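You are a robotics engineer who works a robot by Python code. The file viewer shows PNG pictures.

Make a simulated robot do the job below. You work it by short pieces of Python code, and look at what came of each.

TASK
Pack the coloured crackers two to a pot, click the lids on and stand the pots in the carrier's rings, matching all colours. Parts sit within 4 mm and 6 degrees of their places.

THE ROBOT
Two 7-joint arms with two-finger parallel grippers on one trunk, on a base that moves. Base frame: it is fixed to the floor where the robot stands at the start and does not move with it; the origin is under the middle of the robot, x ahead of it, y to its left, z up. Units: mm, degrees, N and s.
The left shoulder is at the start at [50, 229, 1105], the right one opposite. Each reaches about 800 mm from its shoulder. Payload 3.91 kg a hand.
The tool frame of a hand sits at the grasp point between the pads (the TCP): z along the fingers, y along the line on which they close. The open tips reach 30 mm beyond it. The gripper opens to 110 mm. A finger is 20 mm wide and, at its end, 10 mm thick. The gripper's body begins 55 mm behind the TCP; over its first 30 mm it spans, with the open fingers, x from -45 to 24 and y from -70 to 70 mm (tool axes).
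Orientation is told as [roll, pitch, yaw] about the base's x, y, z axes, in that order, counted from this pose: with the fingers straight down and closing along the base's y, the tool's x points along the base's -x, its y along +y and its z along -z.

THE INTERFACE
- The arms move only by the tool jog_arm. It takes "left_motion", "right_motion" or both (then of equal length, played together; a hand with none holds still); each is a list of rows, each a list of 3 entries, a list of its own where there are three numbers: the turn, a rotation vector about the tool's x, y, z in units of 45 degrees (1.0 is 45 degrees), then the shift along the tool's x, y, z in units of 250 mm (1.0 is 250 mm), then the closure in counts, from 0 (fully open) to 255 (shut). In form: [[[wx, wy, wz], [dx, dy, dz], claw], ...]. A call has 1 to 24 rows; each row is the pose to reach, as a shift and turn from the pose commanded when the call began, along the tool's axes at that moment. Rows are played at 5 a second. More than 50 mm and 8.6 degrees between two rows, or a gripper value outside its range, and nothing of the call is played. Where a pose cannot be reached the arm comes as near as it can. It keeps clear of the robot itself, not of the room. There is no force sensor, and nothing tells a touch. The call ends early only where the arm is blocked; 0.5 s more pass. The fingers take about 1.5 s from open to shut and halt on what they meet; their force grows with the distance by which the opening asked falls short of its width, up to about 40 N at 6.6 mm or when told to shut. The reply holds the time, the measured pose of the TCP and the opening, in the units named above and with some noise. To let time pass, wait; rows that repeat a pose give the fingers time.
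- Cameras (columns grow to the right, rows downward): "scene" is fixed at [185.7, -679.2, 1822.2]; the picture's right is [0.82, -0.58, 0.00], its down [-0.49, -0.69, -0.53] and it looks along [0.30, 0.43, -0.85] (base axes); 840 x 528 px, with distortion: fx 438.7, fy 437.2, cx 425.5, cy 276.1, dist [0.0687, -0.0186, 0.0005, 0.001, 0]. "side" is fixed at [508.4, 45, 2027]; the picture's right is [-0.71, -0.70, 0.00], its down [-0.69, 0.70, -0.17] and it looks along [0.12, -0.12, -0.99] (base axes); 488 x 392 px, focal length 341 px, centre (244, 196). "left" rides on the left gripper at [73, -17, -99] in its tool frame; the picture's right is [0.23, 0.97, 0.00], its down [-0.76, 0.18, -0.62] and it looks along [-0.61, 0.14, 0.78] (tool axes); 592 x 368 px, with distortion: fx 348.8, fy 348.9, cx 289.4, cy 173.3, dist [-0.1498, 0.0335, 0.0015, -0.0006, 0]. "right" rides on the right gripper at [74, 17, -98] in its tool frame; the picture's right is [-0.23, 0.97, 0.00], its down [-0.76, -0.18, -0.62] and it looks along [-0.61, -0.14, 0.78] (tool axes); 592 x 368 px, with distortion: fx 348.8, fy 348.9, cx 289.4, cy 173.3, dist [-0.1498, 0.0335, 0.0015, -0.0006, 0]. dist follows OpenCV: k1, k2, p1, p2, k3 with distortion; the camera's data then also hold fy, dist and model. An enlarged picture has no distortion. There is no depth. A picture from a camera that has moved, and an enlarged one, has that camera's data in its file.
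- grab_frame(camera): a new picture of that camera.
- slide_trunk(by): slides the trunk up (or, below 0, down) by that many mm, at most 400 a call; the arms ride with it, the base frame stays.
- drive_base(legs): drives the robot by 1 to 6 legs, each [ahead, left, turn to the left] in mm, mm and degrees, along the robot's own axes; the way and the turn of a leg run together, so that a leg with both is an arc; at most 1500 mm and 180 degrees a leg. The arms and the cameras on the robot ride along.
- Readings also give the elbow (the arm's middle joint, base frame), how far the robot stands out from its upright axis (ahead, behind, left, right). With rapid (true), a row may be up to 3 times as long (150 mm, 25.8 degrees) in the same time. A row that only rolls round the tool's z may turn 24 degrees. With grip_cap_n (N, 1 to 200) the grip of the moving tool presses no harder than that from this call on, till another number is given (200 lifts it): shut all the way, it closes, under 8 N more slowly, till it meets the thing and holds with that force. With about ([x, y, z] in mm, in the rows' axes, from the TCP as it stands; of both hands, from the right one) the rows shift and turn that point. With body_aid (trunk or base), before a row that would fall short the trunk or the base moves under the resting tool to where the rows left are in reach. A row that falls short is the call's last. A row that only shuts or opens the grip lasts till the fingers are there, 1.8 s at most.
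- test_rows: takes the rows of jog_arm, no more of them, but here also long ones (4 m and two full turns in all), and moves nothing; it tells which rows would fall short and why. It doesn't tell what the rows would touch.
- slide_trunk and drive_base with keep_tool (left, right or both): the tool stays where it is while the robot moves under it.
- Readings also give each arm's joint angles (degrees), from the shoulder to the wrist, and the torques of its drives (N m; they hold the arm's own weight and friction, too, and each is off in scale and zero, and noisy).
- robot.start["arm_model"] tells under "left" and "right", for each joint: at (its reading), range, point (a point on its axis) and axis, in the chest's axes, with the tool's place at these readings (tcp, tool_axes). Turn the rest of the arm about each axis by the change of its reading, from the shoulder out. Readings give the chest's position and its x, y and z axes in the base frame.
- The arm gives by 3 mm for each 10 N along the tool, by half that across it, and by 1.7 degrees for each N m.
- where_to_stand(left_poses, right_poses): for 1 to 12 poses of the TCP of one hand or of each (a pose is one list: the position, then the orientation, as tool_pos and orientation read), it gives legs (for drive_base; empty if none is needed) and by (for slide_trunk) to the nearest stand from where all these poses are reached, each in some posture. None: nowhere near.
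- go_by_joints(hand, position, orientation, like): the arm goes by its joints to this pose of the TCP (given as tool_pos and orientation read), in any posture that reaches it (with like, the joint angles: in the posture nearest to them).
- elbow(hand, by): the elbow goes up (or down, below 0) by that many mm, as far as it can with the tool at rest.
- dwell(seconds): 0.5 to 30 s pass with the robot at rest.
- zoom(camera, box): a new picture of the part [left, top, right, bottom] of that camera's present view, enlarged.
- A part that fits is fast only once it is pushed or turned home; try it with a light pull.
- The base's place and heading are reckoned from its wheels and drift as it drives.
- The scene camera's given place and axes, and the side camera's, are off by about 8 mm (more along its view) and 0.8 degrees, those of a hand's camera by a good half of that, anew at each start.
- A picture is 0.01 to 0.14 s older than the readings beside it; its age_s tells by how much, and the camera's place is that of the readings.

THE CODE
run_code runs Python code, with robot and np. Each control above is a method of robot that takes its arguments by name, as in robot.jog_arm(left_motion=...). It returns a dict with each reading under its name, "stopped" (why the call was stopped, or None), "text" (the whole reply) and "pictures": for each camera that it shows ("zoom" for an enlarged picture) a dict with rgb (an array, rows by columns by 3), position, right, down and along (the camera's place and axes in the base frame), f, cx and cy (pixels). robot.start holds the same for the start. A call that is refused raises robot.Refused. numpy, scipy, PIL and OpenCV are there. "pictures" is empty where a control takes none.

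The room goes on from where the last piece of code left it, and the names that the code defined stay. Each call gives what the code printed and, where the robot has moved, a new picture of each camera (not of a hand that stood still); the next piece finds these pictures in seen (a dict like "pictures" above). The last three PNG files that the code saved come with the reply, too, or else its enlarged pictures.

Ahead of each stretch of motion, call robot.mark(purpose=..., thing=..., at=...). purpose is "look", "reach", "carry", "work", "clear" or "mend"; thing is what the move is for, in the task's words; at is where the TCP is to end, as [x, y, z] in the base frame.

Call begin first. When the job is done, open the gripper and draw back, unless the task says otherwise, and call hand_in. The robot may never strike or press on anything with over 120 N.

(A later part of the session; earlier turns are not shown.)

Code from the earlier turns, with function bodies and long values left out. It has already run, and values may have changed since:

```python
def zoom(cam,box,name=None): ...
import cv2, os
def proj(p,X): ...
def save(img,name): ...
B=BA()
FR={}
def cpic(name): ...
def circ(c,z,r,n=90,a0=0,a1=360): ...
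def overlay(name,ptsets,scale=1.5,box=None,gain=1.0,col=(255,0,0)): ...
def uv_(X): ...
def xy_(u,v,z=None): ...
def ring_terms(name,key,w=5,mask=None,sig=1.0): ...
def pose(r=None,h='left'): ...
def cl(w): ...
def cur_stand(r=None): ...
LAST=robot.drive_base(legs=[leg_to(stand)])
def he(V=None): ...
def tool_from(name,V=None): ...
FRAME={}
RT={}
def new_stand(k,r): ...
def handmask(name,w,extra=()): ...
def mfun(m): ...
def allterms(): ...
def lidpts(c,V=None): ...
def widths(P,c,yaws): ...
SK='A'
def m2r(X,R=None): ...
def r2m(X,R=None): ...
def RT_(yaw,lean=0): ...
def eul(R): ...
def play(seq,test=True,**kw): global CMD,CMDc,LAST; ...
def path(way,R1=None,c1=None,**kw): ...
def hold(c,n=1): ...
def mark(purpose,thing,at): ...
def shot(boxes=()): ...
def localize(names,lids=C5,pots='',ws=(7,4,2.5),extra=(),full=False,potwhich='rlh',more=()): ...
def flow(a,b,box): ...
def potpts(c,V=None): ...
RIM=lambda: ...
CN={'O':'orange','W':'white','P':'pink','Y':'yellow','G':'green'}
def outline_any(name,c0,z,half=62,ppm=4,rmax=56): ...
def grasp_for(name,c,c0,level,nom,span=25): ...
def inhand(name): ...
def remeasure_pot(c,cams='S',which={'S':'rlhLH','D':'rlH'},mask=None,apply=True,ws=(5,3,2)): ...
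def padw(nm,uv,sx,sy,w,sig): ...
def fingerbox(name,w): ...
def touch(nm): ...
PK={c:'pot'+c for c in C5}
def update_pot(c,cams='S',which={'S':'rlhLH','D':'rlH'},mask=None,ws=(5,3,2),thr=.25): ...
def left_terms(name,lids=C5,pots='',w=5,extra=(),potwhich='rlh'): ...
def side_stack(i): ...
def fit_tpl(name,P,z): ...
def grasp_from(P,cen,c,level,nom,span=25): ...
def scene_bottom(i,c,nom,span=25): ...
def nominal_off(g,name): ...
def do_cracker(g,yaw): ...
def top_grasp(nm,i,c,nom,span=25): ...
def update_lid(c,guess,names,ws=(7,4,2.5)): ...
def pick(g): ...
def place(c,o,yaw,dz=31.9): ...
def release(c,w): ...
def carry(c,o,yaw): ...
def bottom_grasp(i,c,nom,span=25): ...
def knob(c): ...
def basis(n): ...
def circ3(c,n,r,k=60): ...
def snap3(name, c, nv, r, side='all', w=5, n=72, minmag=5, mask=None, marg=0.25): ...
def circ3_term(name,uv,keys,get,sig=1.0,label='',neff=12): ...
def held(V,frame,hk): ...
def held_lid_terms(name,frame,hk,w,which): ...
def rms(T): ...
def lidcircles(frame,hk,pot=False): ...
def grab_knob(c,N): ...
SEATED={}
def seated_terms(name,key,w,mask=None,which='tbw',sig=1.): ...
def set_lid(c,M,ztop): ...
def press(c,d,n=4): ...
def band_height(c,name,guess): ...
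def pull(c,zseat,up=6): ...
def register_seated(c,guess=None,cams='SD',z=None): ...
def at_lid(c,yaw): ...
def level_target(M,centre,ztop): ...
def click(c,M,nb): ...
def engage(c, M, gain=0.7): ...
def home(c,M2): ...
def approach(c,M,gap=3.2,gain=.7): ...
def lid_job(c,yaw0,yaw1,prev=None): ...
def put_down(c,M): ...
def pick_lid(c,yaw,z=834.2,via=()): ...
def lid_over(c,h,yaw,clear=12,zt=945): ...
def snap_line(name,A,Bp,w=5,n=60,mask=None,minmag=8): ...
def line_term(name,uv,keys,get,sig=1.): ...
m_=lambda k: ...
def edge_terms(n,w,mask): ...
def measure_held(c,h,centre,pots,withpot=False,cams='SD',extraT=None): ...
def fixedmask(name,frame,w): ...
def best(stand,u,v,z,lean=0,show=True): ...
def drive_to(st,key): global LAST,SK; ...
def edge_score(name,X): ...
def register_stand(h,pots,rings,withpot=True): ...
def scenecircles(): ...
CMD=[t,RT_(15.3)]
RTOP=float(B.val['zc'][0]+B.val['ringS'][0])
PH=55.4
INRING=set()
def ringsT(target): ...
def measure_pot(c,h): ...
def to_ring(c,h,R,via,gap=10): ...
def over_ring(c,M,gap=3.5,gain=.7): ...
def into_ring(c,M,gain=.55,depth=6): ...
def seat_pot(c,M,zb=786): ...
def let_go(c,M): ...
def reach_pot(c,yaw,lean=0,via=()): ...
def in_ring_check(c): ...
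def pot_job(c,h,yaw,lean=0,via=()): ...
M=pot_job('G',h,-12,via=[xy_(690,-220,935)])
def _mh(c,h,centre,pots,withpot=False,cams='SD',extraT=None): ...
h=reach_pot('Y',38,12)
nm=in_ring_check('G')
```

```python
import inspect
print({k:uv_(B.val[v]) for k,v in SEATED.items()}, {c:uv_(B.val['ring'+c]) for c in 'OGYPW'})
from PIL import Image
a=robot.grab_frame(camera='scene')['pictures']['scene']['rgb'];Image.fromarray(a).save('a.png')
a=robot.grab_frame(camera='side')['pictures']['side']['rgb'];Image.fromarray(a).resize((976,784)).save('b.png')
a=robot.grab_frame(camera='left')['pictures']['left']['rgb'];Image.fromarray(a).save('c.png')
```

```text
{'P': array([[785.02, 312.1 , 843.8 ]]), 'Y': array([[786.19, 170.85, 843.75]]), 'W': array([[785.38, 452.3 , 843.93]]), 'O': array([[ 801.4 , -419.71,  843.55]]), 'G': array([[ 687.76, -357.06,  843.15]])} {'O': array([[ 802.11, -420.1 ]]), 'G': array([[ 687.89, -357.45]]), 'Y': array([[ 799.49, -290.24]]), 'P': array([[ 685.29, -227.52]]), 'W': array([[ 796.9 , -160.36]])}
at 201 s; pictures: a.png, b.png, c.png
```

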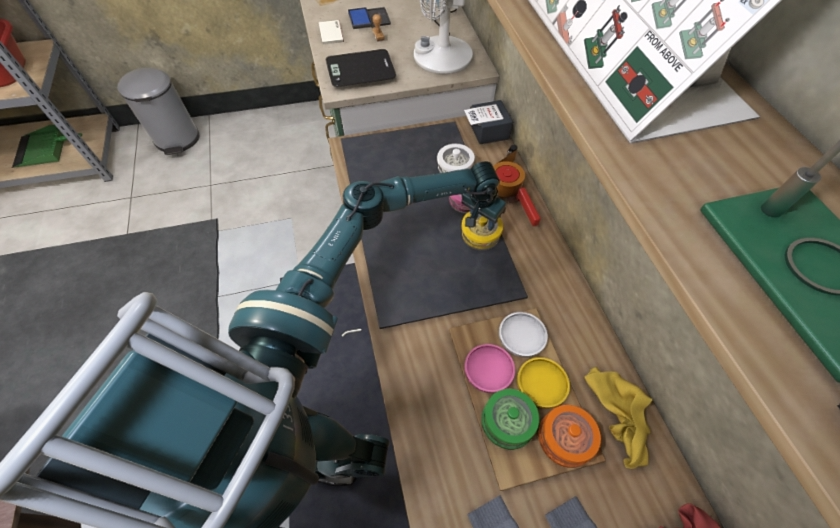

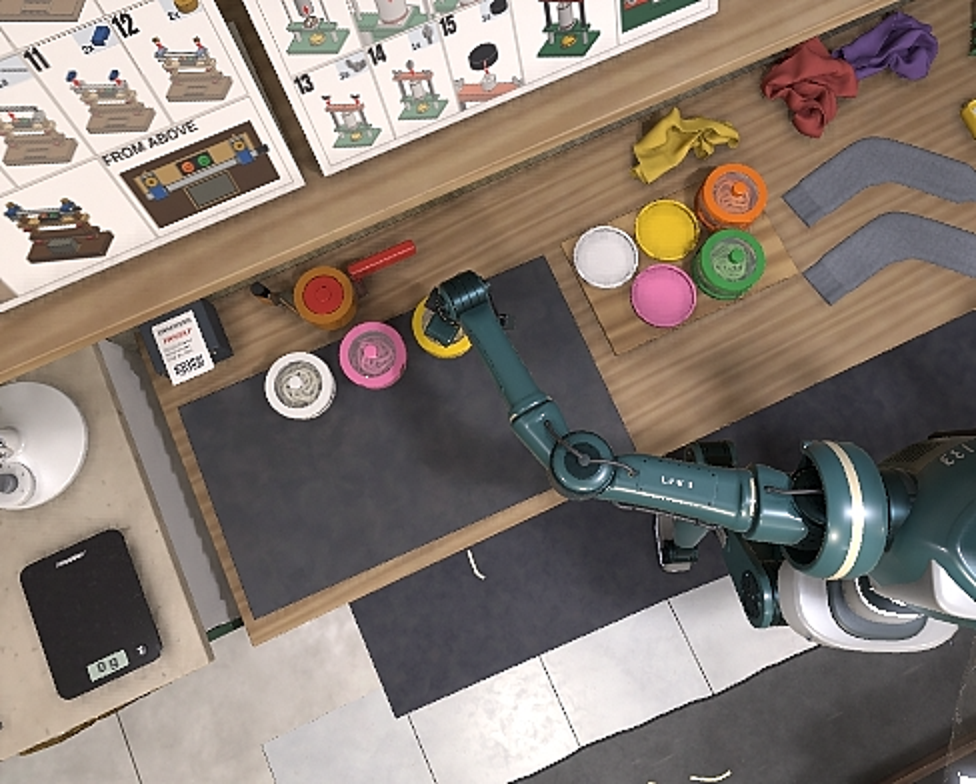

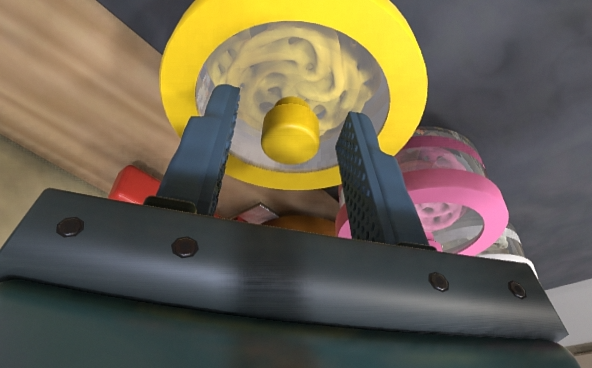

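```python
M=pot_job('Y',h,0,12)
```

```text
t 202.1 stopped None rows 1 uvz [783.17 167.4  877.39] read-cmd [ 0.86 -0.41  0.37] eul [  0.3  -11.9   38.17] w 22.0 q [68.1, 84.3, -73.9, 54.3, -95.3, 74.3, -145.9]
t 206.3 stopped None rows 19 uvz [ 793.74 -289.74  894.79] read-cmd [-0.31  0.67 -2.49] eul [  0.1  -11.7    0.07] w 22.1 q [80.4, 49.2, -79.1, 80.9, -106.5, 86.1, -123.8]
tool [ 794.81 -289.24  896.29] minus cmd [ 0.53  1.01 -0.99] eul [  0.13 -11.68   0.16] in hand [ 1.63 -0.25 33.63  0.25 12.02]
lid top centre minus target (u,v) [0.53 0.85] z 863.02 tilt toward (u,v) deg [0.34 0.12]
   [('t@l_69a', 43, 0.8), ('w@l_69a', 46, 0.4), ('b@S_f69', 20, 0.3), ('w@S_f69', 29, 0.3), ('l@S_f69', 22, 0.5), ('h@S_f69', 21, 0.2), ('t@D_f69', 7, 0.4), ('w@D_f69', 27, 0.3)] [('ringWo@l_69b', 51, 0.1), ('ringWi@l_69b', 55, 0.2), ('seatO27t@l_69c', 15, 0.1), ('seatO27b@l_69c', 12, 0.5), ('seatO27w@l_69c', 37, 0.5)]
   POT BOTTOM minus ring (u,v) [0.29 0.73] above ring top 9.0
t 207.6 stopped None rows 5 uvz [ 794.87 -289.07  882.29] read-cmd [0.42 0.45 1.02] eul [  0.2  -11.7    0.07] w 22.1 q [79.0, 49.1, -79.6, 80.6, -107.2, 84.4, -123.7]
tool [ 794.97 -289.05  881.69] minus cmd [0.33 0.59 0.42] eul [  0.17 -11.67   0.13] in hand [ 1.71 -0.38 33.56  0.1  12.29]
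lid top centre minus target (u,v) [0.6  0.91] z 848.48 tilt toward (u,v) deg [ 0.62 -0.06]
   [('t@l_70a', 41, 0.7), ('w@l_70a', 46, 0.7), ('b@S_f70', 20, 0.3), ('w@S_f70', 29, 0.3), ('t@D_f70', 7, 0.7), ('w@D_f70', 26, 0.1)] [('ringWo@l_70b', 54, 0.1), ('ringWi@l_70b', 56, 0.2), ('ringPo@l_70b', 5, 0.2), ('seatO27t@l_70c', 13, 0.2), ('seatO27b@l_70c', 13, 0.4), ('seatO27w@l_70c', 35, 0.6)]
   POT BOTTOM minus ring (u,v) [0.09 0.97] above ring top -5.5
t 208.5 stopped None rows 3 uvz [ 793.74 -290.82  877.39] read-cmd [-1.8  -1.17  2.28] eul [  0.3  -11.9   -0.03] w 22.1 q [78.4, 49.0, -79.8, 80.8, -107.7, 83.8, -123.2]
[10.7, 2.28, 6.32, 1.31, 0.11, -0.3, 0.59]
tool [ 793.75 -289.73  876.8 ] minus cmd [-1.23 -0.68  1.69] eul [  0.27 -11.87   0.13] in hand [ 1.69 -0.2  33.64  0.39 12.15]
lid top centre minus target (u,v) [-0.48  0.48] z 843.53 tilt toward (u,v) deg [0.28 0.12]
   [('t@l_71a', 42, 0.7), ('w@l_71a', 46, 0.3), ('b@S_f71', 20, 0.5), ('w@S_f71', 27, 0.2), ('t@D_f71', 7, 0.8), ('w@D_f71', 28, 0.2)] [('ringWo@l_71b', 52, 0.2), ('ringWi@l_71b', 57, 0.2), ('ringPo@l_71b', 9, 0.2), ('seatO27t@l_71c', 13, 0.4), ('seatO27b@l_71c', 13, 0.3), ('seatO27w@l_71c', 36, 0.5)]
   POT BOTTOM minus ring (u,v) [-0.66  0.36] above ring top -10.5
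at 209 s; pictures: scene, left, side, a.png
```

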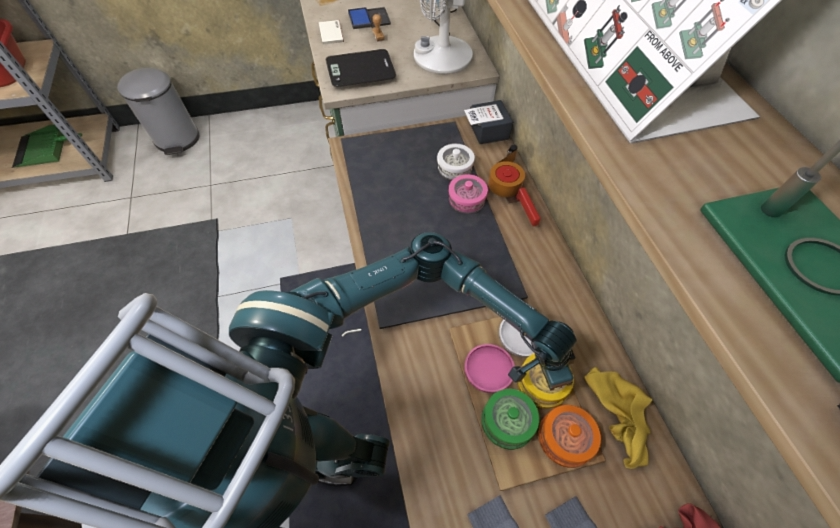

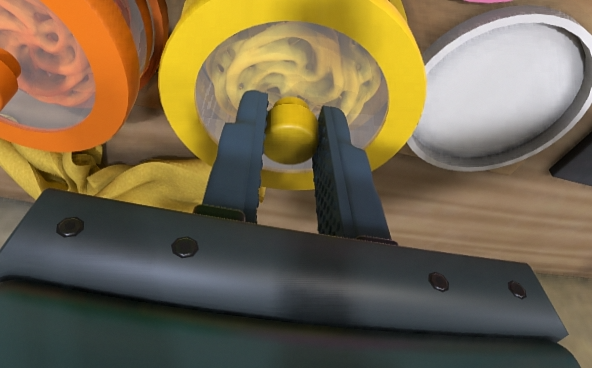

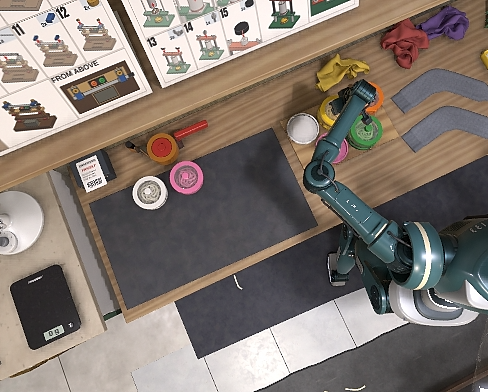

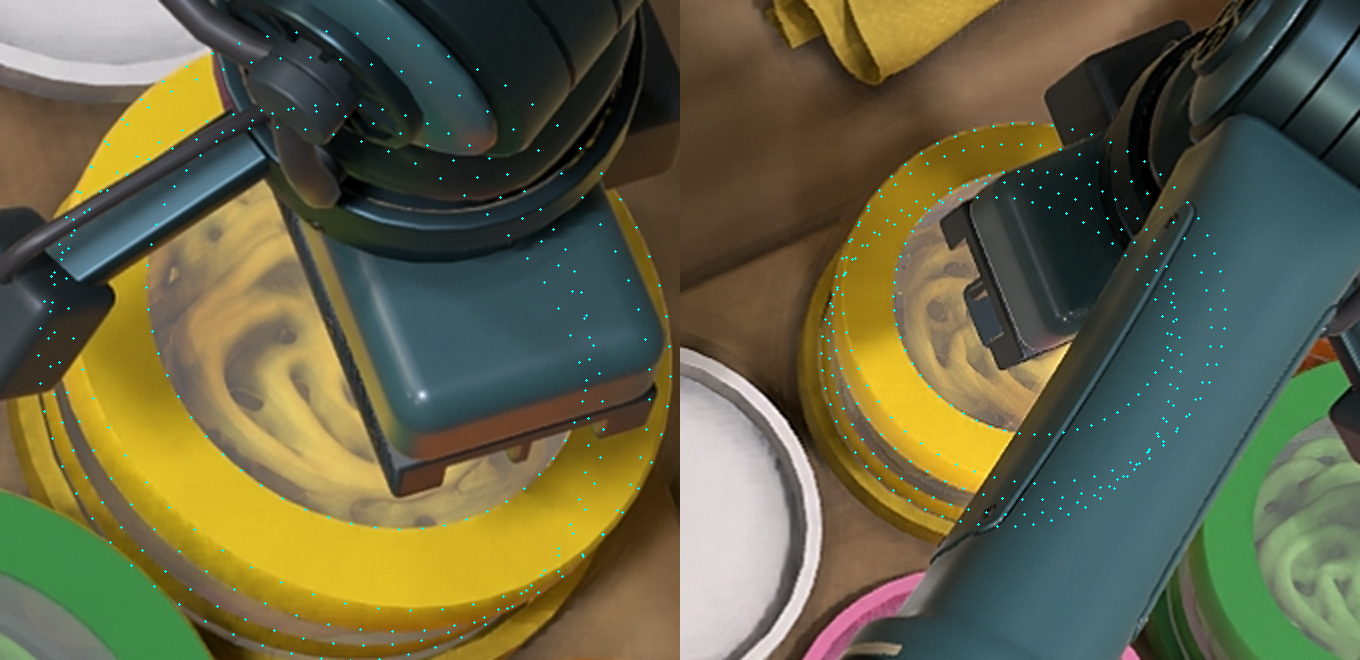

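```python
print(cur_stand())
for st in [(140,-348,-25.2),(132,-45,-25.2),(132,-80,-25.2)]:
    print(st)
    for (u,v) in [(785,312),(785.4,452.3),(685.3,-227.5),(796.9,-160.4)]:
        for z,lean in [(876,0),(945,0),(877,12),(945,12)]:
            best(st,u,v,z,lean)
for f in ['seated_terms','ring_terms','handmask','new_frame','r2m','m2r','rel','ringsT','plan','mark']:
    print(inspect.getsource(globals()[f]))
```

```text
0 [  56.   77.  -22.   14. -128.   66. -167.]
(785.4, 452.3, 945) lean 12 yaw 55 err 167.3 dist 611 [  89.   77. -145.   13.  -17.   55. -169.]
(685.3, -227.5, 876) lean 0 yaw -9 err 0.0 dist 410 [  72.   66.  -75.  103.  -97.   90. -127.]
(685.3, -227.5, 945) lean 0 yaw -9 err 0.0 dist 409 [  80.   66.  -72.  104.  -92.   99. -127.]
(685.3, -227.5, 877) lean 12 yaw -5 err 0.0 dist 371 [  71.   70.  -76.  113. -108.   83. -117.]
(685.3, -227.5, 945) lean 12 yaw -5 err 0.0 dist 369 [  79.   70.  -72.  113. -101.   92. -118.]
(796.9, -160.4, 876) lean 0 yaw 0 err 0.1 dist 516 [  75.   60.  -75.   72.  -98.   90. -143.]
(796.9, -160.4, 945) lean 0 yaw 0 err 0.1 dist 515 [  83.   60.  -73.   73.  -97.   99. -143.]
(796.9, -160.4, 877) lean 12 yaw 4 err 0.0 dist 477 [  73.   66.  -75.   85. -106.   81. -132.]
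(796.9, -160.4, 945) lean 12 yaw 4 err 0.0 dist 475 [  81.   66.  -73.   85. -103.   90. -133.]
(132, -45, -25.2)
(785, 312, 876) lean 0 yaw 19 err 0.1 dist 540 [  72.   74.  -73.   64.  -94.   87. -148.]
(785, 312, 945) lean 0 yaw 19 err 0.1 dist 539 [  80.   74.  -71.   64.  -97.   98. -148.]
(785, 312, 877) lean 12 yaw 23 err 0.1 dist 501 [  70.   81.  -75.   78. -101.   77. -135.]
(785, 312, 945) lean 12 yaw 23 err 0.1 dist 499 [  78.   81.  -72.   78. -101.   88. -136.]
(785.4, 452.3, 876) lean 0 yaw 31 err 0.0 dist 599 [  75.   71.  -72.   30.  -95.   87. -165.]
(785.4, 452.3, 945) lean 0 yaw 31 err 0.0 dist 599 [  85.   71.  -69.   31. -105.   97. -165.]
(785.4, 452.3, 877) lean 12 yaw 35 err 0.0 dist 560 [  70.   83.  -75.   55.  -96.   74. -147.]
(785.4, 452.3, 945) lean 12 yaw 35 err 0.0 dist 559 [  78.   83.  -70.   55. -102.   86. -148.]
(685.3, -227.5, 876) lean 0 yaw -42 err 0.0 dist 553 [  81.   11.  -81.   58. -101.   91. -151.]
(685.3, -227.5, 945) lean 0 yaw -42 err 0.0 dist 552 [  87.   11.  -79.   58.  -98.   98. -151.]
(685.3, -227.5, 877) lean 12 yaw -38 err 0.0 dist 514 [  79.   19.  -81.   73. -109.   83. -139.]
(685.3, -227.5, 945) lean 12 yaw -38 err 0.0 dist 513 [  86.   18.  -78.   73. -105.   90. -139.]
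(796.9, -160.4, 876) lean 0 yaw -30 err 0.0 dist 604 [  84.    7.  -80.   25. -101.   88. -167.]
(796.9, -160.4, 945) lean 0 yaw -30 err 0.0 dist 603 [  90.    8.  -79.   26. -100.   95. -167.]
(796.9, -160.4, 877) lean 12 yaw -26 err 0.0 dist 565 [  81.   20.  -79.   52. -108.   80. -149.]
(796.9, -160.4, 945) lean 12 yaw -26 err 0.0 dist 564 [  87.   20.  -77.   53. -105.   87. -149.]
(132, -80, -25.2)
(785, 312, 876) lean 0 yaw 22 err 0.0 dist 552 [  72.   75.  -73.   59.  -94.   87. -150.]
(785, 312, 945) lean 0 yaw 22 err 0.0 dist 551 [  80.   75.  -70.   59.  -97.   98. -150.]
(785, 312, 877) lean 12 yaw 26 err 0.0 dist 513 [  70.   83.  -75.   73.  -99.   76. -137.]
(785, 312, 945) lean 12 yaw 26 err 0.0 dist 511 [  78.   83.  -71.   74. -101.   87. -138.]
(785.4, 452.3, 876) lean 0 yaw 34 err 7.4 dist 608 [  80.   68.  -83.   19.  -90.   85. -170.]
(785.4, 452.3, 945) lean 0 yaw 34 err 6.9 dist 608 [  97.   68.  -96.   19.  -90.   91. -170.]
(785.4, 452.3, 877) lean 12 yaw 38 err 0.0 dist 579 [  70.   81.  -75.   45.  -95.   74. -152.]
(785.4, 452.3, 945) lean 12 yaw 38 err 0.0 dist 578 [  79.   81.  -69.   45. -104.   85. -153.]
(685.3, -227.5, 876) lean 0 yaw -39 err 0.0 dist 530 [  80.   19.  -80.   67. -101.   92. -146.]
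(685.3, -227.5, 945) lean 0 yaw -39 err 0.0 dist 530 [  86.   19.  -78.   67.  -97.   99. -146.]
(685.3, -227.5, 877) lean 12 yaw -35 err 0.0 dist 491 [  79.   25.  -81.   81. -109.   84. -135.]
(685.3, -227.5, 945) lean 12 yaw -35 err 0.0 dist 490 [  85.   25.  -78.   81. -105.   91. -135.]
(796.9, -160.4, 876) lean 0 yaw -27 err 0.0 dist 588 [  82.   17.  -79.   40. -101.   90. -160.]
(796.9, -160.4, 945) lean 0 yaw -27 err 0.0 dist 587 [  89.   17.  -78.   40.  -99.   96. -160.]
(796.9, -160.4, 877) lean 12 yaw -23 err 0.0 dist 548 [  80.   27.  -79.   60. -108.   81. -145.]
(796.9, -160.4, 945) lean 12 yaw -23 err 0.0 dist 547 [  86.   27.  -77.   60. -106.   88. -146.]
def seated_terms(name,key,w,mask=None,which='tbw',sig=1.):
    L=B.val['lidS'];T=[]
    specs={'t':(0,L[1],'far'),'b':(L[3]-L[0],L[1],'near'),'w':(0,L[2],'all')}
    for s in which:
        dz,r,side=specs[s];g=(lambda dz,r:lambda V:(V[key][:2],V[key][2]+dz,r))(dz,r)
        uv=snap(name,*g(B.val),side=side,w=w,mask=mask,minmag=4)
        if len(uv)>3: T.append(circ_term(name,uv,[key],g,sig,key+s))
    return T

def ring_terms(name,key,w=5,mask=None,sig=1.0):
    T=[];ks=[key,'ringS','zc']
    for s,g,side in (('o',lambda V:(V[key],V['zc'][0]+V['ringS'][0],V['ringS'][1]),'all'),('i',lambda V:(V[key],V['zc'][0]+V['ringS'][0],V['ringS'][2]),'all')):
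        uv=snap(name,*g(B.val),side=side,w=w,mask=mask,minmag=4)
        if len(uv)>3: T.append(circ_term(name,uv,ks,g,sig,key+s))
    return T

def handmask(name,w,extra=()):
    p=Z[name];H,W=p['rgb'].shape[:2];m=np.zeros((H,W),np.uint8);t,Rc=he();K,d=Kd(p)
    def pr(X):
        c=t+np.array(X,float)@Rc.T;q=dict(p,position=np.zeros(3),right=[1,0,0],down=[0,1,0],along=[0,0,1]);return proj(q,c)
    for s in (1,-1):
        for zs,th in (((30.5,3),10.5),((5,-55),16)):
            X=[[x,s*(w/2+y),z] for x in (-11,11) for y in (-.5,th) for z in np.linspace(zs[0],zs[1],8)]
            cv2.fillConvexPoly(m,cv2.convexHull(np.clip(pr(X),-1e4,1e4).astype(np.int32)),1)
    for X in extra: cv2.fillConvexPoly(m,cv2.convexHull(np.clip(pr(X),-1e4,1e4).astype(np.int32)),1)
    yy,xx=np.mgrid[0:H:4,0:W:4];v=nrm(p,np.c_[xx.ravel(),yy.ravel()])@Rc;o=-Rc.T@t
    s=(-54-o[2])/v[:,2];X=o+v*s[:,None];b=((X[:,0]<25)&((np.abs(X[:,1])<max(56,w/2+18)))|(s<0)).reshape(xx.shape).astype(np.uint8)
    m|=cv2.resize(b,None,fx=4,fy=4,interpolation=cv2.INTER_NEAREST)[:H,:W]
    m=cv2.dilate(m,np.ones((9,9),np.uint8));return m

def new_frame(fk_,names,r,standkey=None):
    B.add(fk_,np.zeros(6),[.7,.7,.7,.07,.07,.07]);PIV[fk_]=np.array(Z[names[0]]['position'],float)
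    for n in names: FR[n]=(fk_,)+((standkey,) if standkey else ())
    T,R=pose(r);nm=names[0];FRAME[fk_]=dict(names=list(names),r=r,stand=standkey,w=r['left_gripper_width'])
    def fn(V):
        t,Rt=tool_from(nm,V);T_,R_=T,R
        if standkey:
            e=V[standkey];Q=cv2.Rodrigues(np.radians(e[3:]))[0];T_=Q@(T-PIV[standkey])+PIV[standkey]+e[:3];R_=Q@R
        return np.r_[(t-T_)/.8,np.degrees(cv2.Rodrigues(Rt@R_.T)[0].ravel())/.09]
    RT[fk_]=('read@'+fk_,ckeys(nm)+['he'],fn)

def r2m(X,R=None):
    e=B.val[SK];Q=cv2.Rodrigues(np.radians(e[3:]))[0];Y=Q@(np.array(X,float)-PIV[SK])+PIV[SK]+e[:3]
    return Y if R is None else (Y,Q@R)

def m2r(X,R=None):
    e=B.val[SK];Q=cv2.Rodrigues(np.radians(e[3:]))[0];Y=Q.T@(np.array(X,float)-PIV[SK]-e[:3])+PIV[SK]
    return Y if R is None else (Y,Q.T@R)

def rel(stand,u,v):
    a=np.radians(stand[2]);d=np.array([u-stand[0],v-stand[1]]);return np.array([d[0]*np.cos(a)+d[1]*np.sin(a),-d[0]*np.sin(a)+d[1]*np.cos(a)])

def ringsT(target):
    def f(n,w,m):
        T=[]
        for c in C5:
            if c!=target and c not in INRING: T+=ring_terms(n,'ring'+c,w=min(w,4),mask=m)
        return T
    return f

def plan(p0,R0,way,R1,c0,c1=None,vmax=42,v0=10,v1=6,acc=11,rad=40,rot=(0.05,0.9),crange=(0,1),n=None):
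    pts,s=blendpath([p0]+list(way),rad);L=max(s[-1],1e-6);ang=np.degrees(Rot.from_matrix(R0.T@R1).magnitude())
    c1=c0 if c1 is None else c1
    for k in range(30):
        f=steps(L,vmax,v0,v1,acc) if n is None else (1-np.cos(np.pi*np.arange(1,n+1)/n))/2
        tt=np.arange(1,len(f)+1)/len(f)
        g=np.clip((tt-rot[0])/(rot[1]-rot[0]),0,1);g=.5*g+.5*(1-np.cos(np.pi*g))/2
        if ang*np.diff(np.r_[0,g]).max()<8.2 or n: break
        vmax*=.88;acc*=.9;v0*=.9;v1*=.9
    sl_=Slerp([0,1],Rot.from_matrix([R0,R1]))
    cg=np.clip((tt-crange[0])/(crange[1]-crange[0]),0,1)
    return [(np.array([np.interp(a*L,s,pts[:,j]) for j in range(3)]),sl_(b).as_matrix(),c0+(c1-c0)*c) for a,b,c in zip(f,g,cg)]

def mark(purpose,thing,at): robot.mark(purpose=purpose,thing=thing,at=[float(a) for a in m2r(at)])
at 209 s; pictures: none, as the robot has not moved
```

```python
let_go('Y',M)
tg=np.r_[CMD[0][:2],945.]
mark('clear','yellow pot',tg)
play(path([tg],v0=8,v1=8,acc=9,vmax=30))
N=shot([(100,0,480,240)])
in_ring_check('Y')
top=B.val[SEATED['P']]
mark('reach','pink pot',top+[0,0,33])
drive_to((132,-45,-25.2),'B2')
print(uv_(r2m(pose()[0])),eul(r2m(*pose())[1]))
```

```text
t 209.3 stopped None rows 1 uvz [ 792.61 -289.88  875.79] read-cmd [-2.5   0.13  0.68] eul [  0.3  -11.9   -0.03] w 50.0 q [78.3, 49.1, -79.8, 80.9, -107.8, 83.6, -123.2]
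t 210.7 stopped None rows 5 uvz [ 794.69 -290.22  946.49] read-cmd [ 0.69 -0.81  1.49] eul [  0.3  -11.9   -0.03] w 50.1 q [85.0, 49.1, -77.3, 81.2, -104.7, 91.8, -124.4]
closed pot Y [ 799.03 -291.87  843.69] vs open pot [-0.46 -1.62] [('seatY29t@S_s29', 4, 0.9), ('seatY29b@S_s29', 25, 0.4), ('seatY29w@S_s29', 43, 0.4), ('seatY29t@D_s29', 6, 0.2), ('seatY29w@D_s29', 30, 0.1)]
from [ 140.89 -349.35  -25.06] leg [-137.3  271.8   -0.1]
chest axes: [[0.682, -0.7314, -0.0002], [0.7314, 0.682, 0.0], [0.0001, -0.0002, 1.0]] None [130.63 -48.9  -24.88] [104.6, -92.3, -46.8] 50.1
[[786.39  19.24 945.2 ]] [  0.3  -11.8    0.17]
at 214 s; pictures: scene, right, left, side, 762_zoom.png, 763_zoom.png, 764_zoom.png
```

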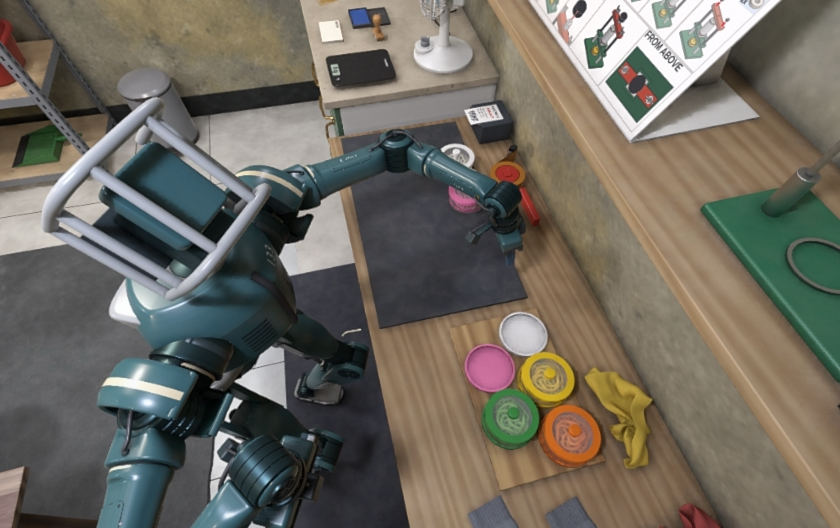

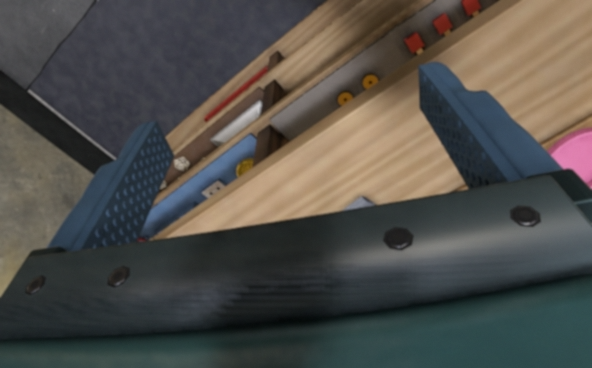

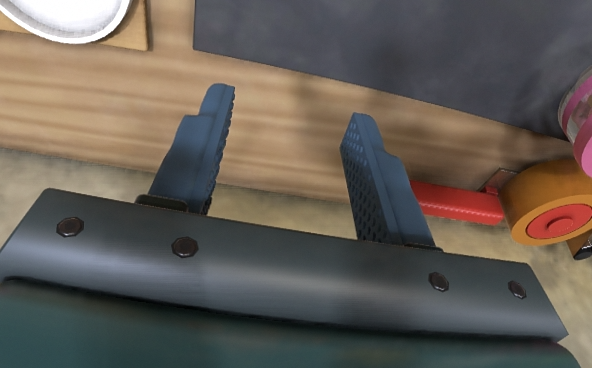

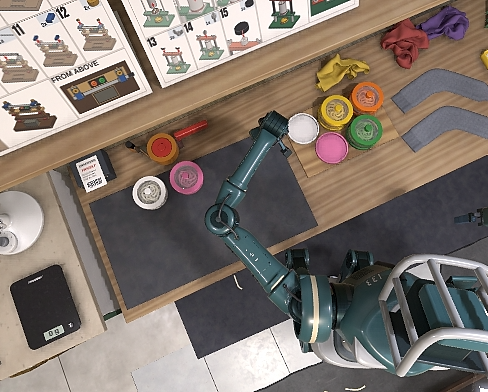

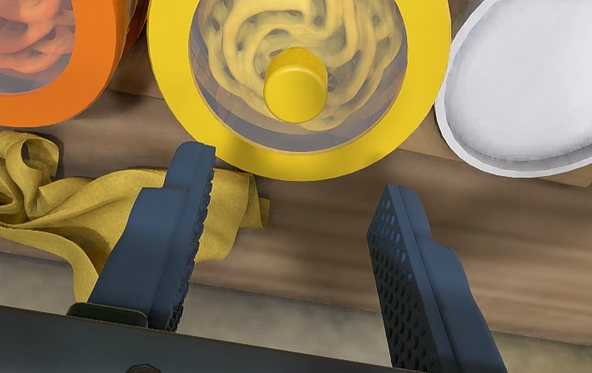

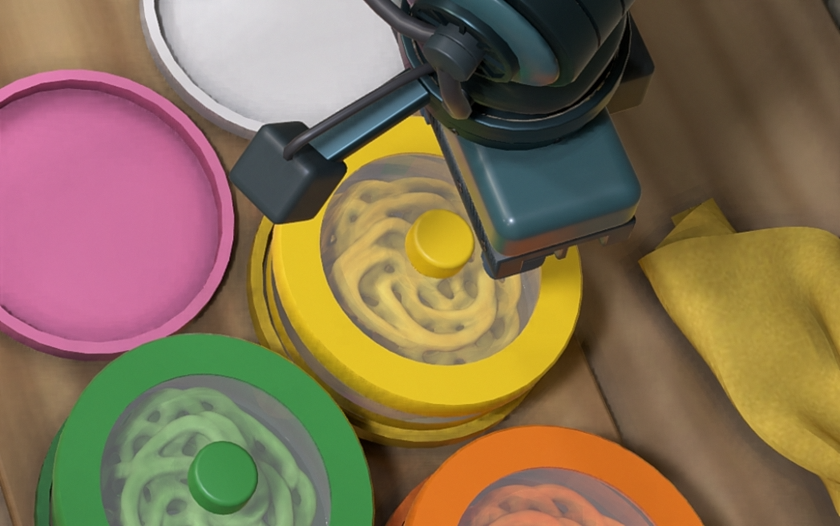

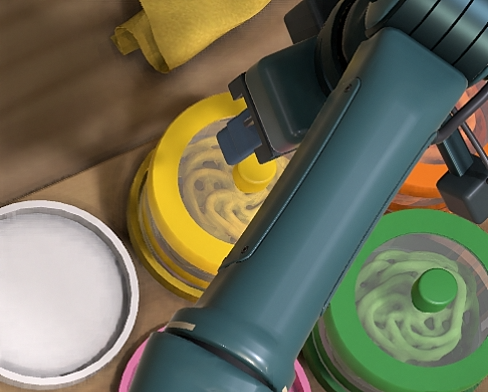

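```python
N=shot([(0,0,160,100),(472,50,592,190),(0,0,320,200)]);fk_=FR[N[0]][0]
in_ring_check('Y')
save(np.hstack([overlay(N[1],scenecircles(),1,col=(0,255,255))]),'a.png')
save(np.hstack([overlay(N[2],scenecircles(),1,col=(0,255,255))]),'b.png')
save(np.hstack([overlay(N[0],scenecircles(),2,col=(0,255,255))]),'c.png')
```

```text
closed pot Y [ 799.01 -291.89  843.59] vs open pot [-0.48 -1.65] [('seatY30t@S_s30', 30, 0.3), ('seatY30b@S_s30', 30, 0.3), ('seatY30w@S_s30', 72, 0.5), ('seatY30t@D_s30', 30, 0.1), ('seatY30w@D_s30', 72, 0.2)]
at 214 s; pictures: a.png, b.png, c.png
```

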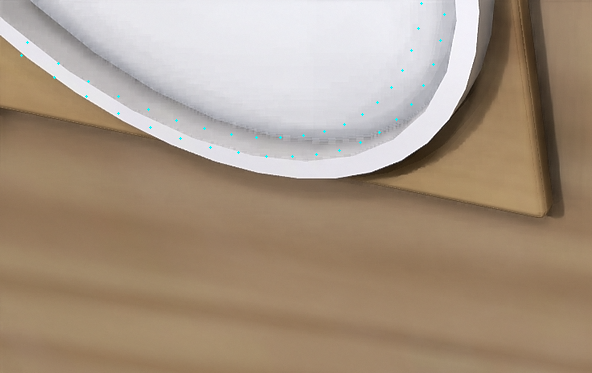

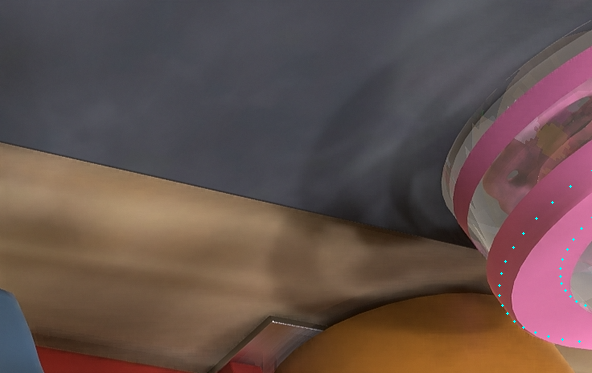

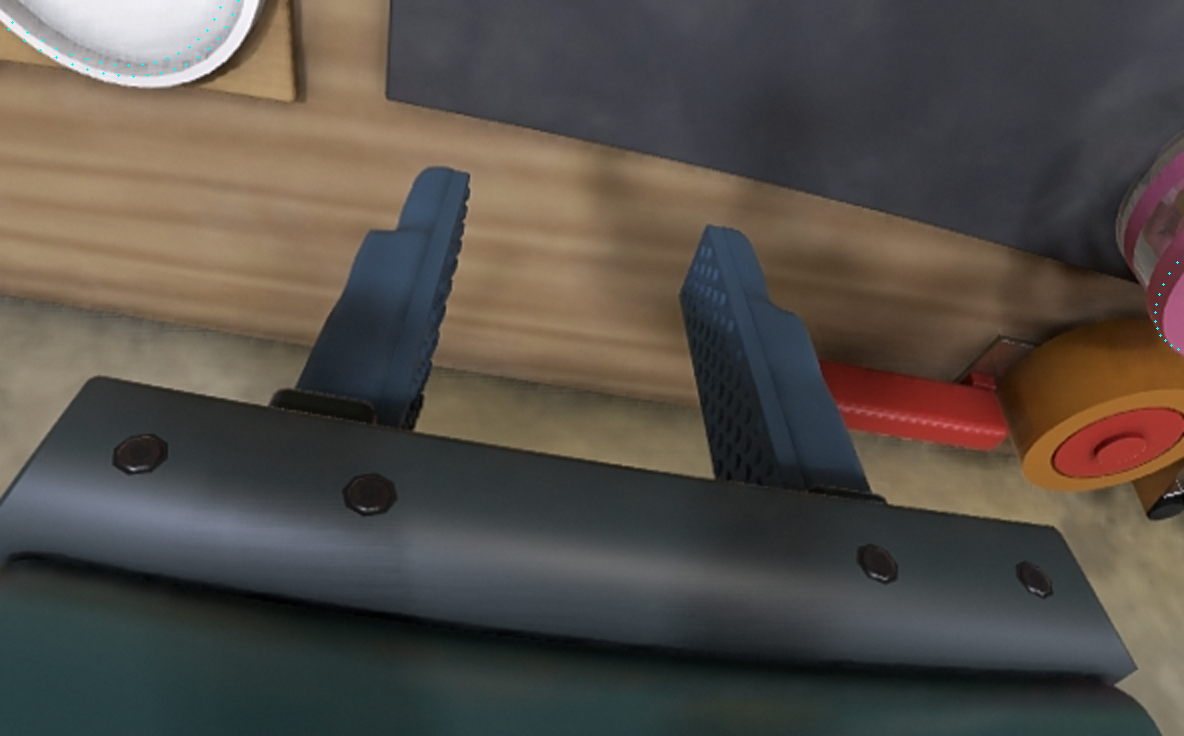

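```python
V=B.val;G=V['ringS'];L=V['lidS']
def inview(n,X):
    p=cpic(n);u=proj(p,X);H,W=p['rgb'].shape[:2];ok=(u[:,0]>45)&(u[:,0]<W-45)&(u[:,1]>35)&(u[:,1]<H-25)&(((X-p['position'])@p['along'])>20);return X[ok]
XW=inview(N[1],np.vstack([circ(V['ringW'],V['zc'][0]+G[0],r,240) for r in G[1:3]]))
kP=SEATED['P'];XP=inview(N[2],np.vstack([circ(V[kP],V[kP][2],r,240) for r in L[1:3]]))
sc_=sorted([(edge_score(N[1],XW-[dx,dy,0])+.5*edge_score(N[2],XP-[dx,dy,0]),dx,dy) for dx in np.arange(-15,15.1,.5) for dy in np.arange(-15,15.1,.5)])[::-1]
print(sc_[:5],len(XW),len(XP));s_,dx,dy=sc_[0];B.val[SK][:2]+=[dx,dy]
for w in (8,5,3,2.5):
    T=ring_terms(N[1],'ringW',w=w)+seated_terms(N[2],kP,w,None,'tbw')
    B.solve(T+[RT[fk_]],iters=6,verbose=False,fixed=[k for k in B.val if k not in (fk_,SK)])
print(B.val[SK],B.sd[SK],rms(T))
t,Rm=tool_from(N[0]);print(uv_(t),eul(Rm),uv_(r2m(pose()[0])))
save(np.hstack([overlay(N[1],scenecircles(),1,col=(0,255,255)),overlay(N[2],scenecircles(),1,col=(0,255,255))]),'a.png')
```

```text
[(np.float32(17.717068), np.float64(-6.0), np.float64(-4.0)), (np.float32(17.326088), np.float64(-6.0), np.float64(-4.5)), (np.float32(15.65907), np.float64(-6.0), np.float64(-3.5)), (np.float32(15.565809), np.float64(-6.5), np.float64(-4.0)), (np.float32(15.142941), np.float64(-6.0), np.float64(-5.0))] 138 50
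[-0.04  2.74 -0.01 -0.    0.   -0.22] [0.61 1.05 0.05 0.01 0.01 0.07] [('ringWo@l_73a', 26, 0.2), ('ringWi@l_73a', 26, 0.3), ('seatP13b@l_73b', 13, 0.2), ('seatP13w@l_73b', 9, 0.3)]
[[784.61  13.1  944.57]] [  0.24 -11.84   0.  ] [[783.84  13.01 945.16]]
at 214 s; pictures: a.png
```

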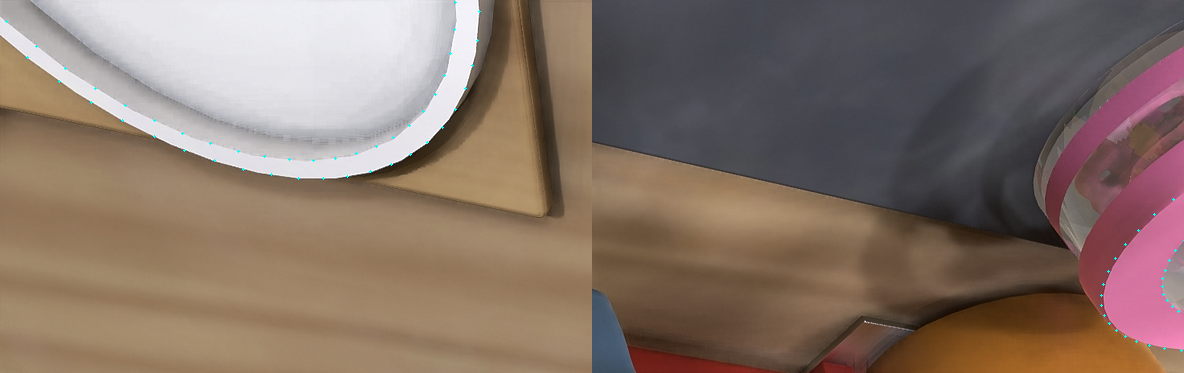

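```python
CMD=[np.r_[t[:2],945.],RT_(0,12)]
h=reach_pot('P',25,12);print(h)
```

```text
t 216.9 stopped None rows 14 uvz [779.12 310.75 878.46] read-cmd [-1.66  1.18  1.03] eul [  0.2  -11.8   24.61] w 47.1 q [72.4, 81.2, -76.5, 78.2, -100.6, 77.7, -132.1]
located [781.05 311.82 879.15] minus cmd [-0.05  1.54  1.73] eul [  0.14 -11.84  24.67] lid in tool [ 3.61 -1.48 35.36] planned [ 2.76  0.   33.79] [('seatP13t@l_74a', 14, 0.2), ('seatP13w@l_74a', 54, 0.2), ('seatW21b@l_74a', 8, 0.2), ('seatW21w@l_74a', 10, 0.2), ('seatP13t@l_74b', 13, 0.2), ('seatP13w@l_74b', 53, 0.2), ('seatW21t@l_74b', 12, 0.1), ('seatW21b@l_74b', 19, 0.2), ('seatW21w@l_74b', 38, 0.2), ('seatP13t@l_74c', 13, 0.3), ('seatP13w@l_74c', 41, 0.2)]
[ 3.61  0.   35.36  0.   12.  ]
at 217 s; pictures: scene, left, side, 776_zoom.png, 777_zoom.png, 778_zoom.png
```

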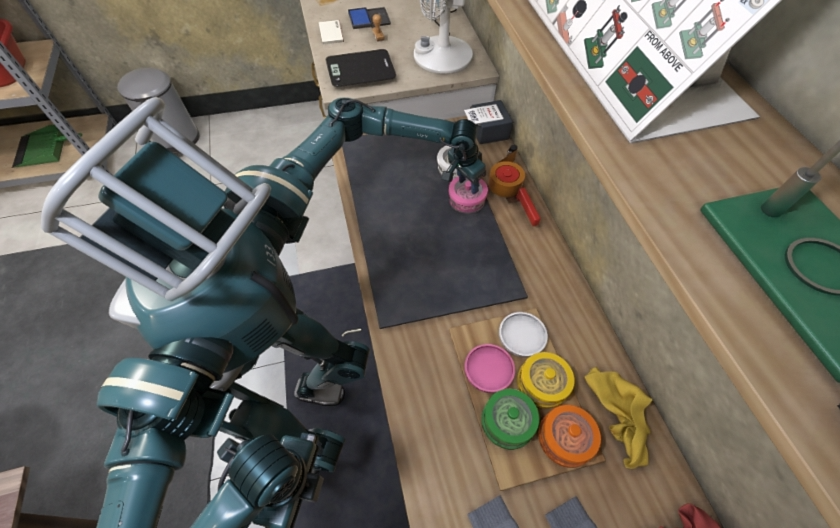

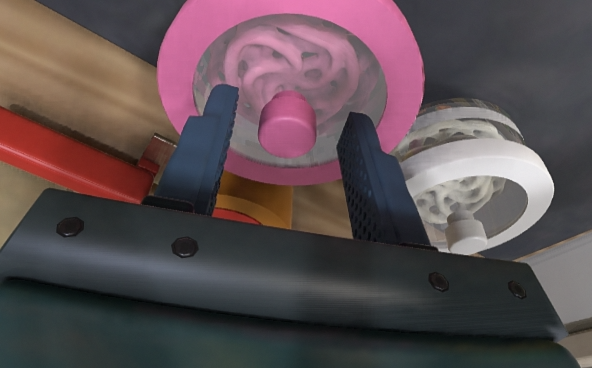

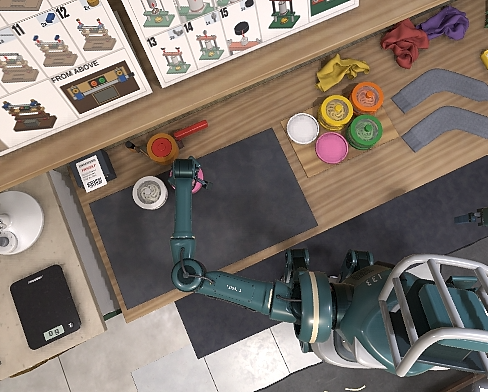

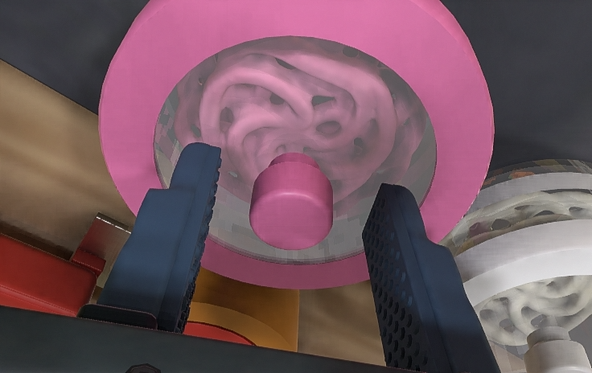

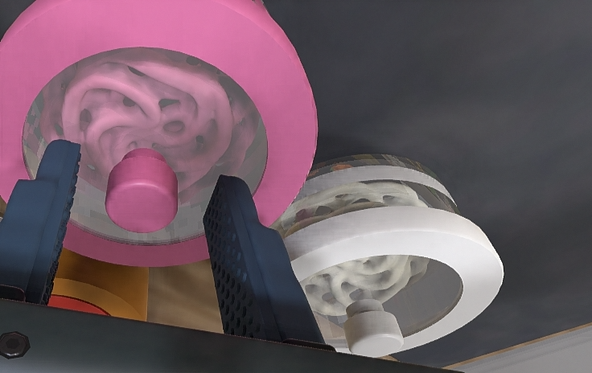

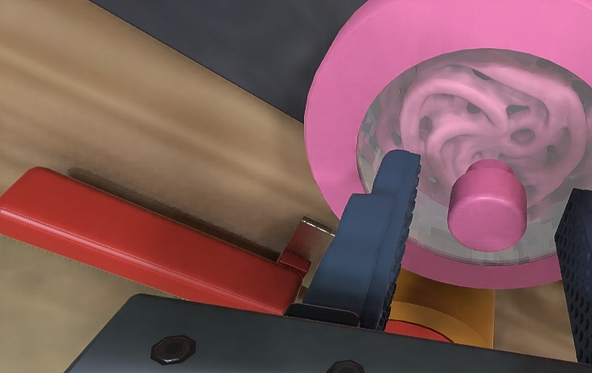

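```python
M=pot_job('P',h,-20,12)
```

```text
t 217.6 stopped None rows 1 uvz [778.99 310.8  878.46] read-cmd [-2.29 -0.17 -0.69] eul [  0.3  -11.8   25.21] w 22.4 q [72.3, 81.2, -76.5, 78.2, -100.7, 77.8, -131.6]
t 222.3 stopped None rows 21 uvz [ 680.7  -227.43  897.07] read-cmd [-1.39 -0.75 -2.27] eul [  0.2  -11.8  -19.99] w 22.4 q [83.3, 16.8, -82.6, 72.7, -108.0, 87.5, -119.7]
tool [ 681.94 -227.15  896.58] minus cmd [ 0.23 -0.94 -2.77] eul [  0.14 -11.79 -20.04] in hand [ 3.39 -0.33 35.56  0.11 11.86]
lid top centre minus target (u,v) [ 0.27 -1.22] z 861.08 tilt toward (u,v) deg [ 0.06 -0.05]
   [('t@l_75a', 40, 0.7), ('w@l_75a', 45, 0.6), ('t@S_f75', 6, 0.5), ('b@S_f75', 25, 0.4), ('w@S_f75', 46, 0.3), ('l@S_f75', 26, 0.2), ('h@S_f75', 24, 0.3), ('t@D_f75', 7, 0.4), ('w@D_f75', 5, 0.1)] [('seatY30w@l_75b', 12, 0.1), ('ringWo@l_75b', 31, 0.1), ('ringWi@l_75b', 32, 0.1), ('seatO27t@l_75c', 5, 0.4), ('seatO27b@l_75c', 13, 0.4), ('seatO27w@l_75c', 12, 0.1), ('seatG28t@l_75c', 25, 0.2), ('seatG28b@l_75c', 13, 0.1), ('seatG28w@l_75c', 67, 0.5), ('seatY30b@l_75c', 10, 0.5), ('seatY30w@l_75c', 15, 0.2)]
   POT BOTTOM minus ring (u,v) [ 0.3 -1.2] above ring top 7.1
t 223.0 stopped None rows 2 uvz [ 682.91 -227.3   893.17] read-cmd [ 0.72 -1.35  0.16] eul [  0.1  -11.8  -19.89] w 22.4 q [82.9, 16.9, -82.8, 72.7, -108.2, 87.1, -119.7]
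tool [ 682.26 -226.33  892.49] minus cmd [ 0.53 -0.02 -0.52] eul [  0.15 -11.79 -19.98] in hand [ 3.51 -0.33 35.41  0.17 11.99]
lid top centre minus target (u,v) [ 0.45 -0.34] z 857.11 tilt toward (u,v) deg [ 0.19 -0.05]
   [('t@l_76a', 42, 0.7), ('w@l_76a', 46, 0.6), ('t@S_f76', 6, 0.6), ('b@S_f76', 26, 0.7), ('w@S_f76', 46, 0.3), ('l@S_f76', 27, 0.3), ('h@S_f76', 23, 0.2), ('t@D_f76', 7, 0.5), ('w@D_f76', 5, 0.1)] [('seatY30b@l_76b', 5, 0.6), ('seatY30w@l_76b', 9, 0.1), ('ringWo@l_76b', 32, 0.1), ('ringWi@l_76b', 31, 0.1), ('seatO27t@l_76c', 5, 0.3), ('seatO27b@l_76c', 10, 0.3), ('seatO27w@l_76c', 12, 0.2), ('seatG28t@l_76c', 24, 0.2), ('seatG28b@l_76c', 16, 0.1), ('seatG28w@l_76c', 67, 0.4), ('seatY30b@l_76c', 12, 0.6), ('seatY30w@l_76c', 12, 0.1)]
   POT BOTTOM minus ring (u,v) [ 0.35 -0.32] above ring top 3.1
t 224.1 stopped None rows 4 uvz [ 681.29 -226.22  884.17] read-cmd [-0.74  0.23  0.78] eul [  0.1  -11.7  -20.09] w 22.4 q [82.2, 17.1, -83.3, 72.9, -108.7, 86.3, -119.5]
tool [ 681.66 -225.7   883.69] minus cmd [-0.4   0.46  0.3 ] eul [  0.14 -11.71 -20.05] in hand [ 3.39 -0.34 35.58  0.1  11.82]
lid top centre minus target (u,v) [-0.05  0.24] z 848.17 tilt toward (u,v) deg [ 0.08 -0.07]
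   [('t@l_77a', 42, 0.9), ('w@l_77a', 46, 0.6), ('t@S_f77', 6, 0.6), ('b@S_f77', 27, 0.3), ('w@S_f77', 46, 0.4), ('t@D_f77', 7, 0.3), ('w@D_f77', 6, 0.1)] [('seatY30b@l_77b', 9, 0.4), ('ringWo@l_77b', 31, 0.1), ('ringWi@l_77b', 32, 0.1), ('seatO27t@l_77c', 5, 0.4), ('seatO27b@l_77c', 7, 0.2), ('seatO27w@l_77c', 10, 0.1), ('seatG28t@l_77c', 10, 0.1), ('seatG28b@l_77c', 21, 0.3), ('seatG28w@l_77c', 57, 0.5), ('seatY30b@l_77c', 17, 0.4)]
   POT BOTTOM minus ring (u,v) [-0.04  0.28] above ring top -5.8
t 225.0 stopped None rows 3 uvz [ 679.6  -226.04  879.37] read-cmd [-2.04  0.46  1.95] eul [  0.2  -11.8  -19.99] w 22.4 q [81.7, 17.1, -83.5, 72.9, -109.1, 85.8, -119.3]
[13.99, 0.72, 7.31, 0.9, 0.26, -0.2, 0.54]
tool [ 680.78 -225.76  878.71] minus cmd [-0.89 -0.06  1.28] eul [  0.18 -11.79 -20.  ] in hand [ 3.41 -0.31 35.52  0.15 11.9 ]
lid top centre minus target (u,v) [-0.9   0.23] z 843.24 tilt toward (u,v) deg [ 0.1  -0.06]
   [('t@l_78a', 42, 0.8), ('w@l_78a', 47, 0.5), ('t@S_f78', 7, 0.6), ('b@S_f78', 27, 0.4), ('w@S_f78', 46, 0.4), ('t@D_f78', 7, 0.6), ('w@D_f78', 5, 0.1)] [('seatY30b@l_78b', 9, 0.1), ('ringWo@l_78b', 32, 0.1), ('ringWi@l_78b', 33, 0.2), ('seatO27t@l_78c', 4, 0.4), ('seatO27b@l_78c', 6, 0.2), ('seatO27w@l_78c', 8, 0.1), ('seatG28t@l_78c', 10, 0.1), ('seatG28b@l_78c', 25, 0.4), ('seatG28w@l_78c', 46, 0.4), ('seatY30b@l_78c', 15, 0.2)]
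   POT BOTTOM minus ring (u,v) [-0.92  0.25] above ring top -10.8
at 225 s; pictures: scene, left, side, a.png
```

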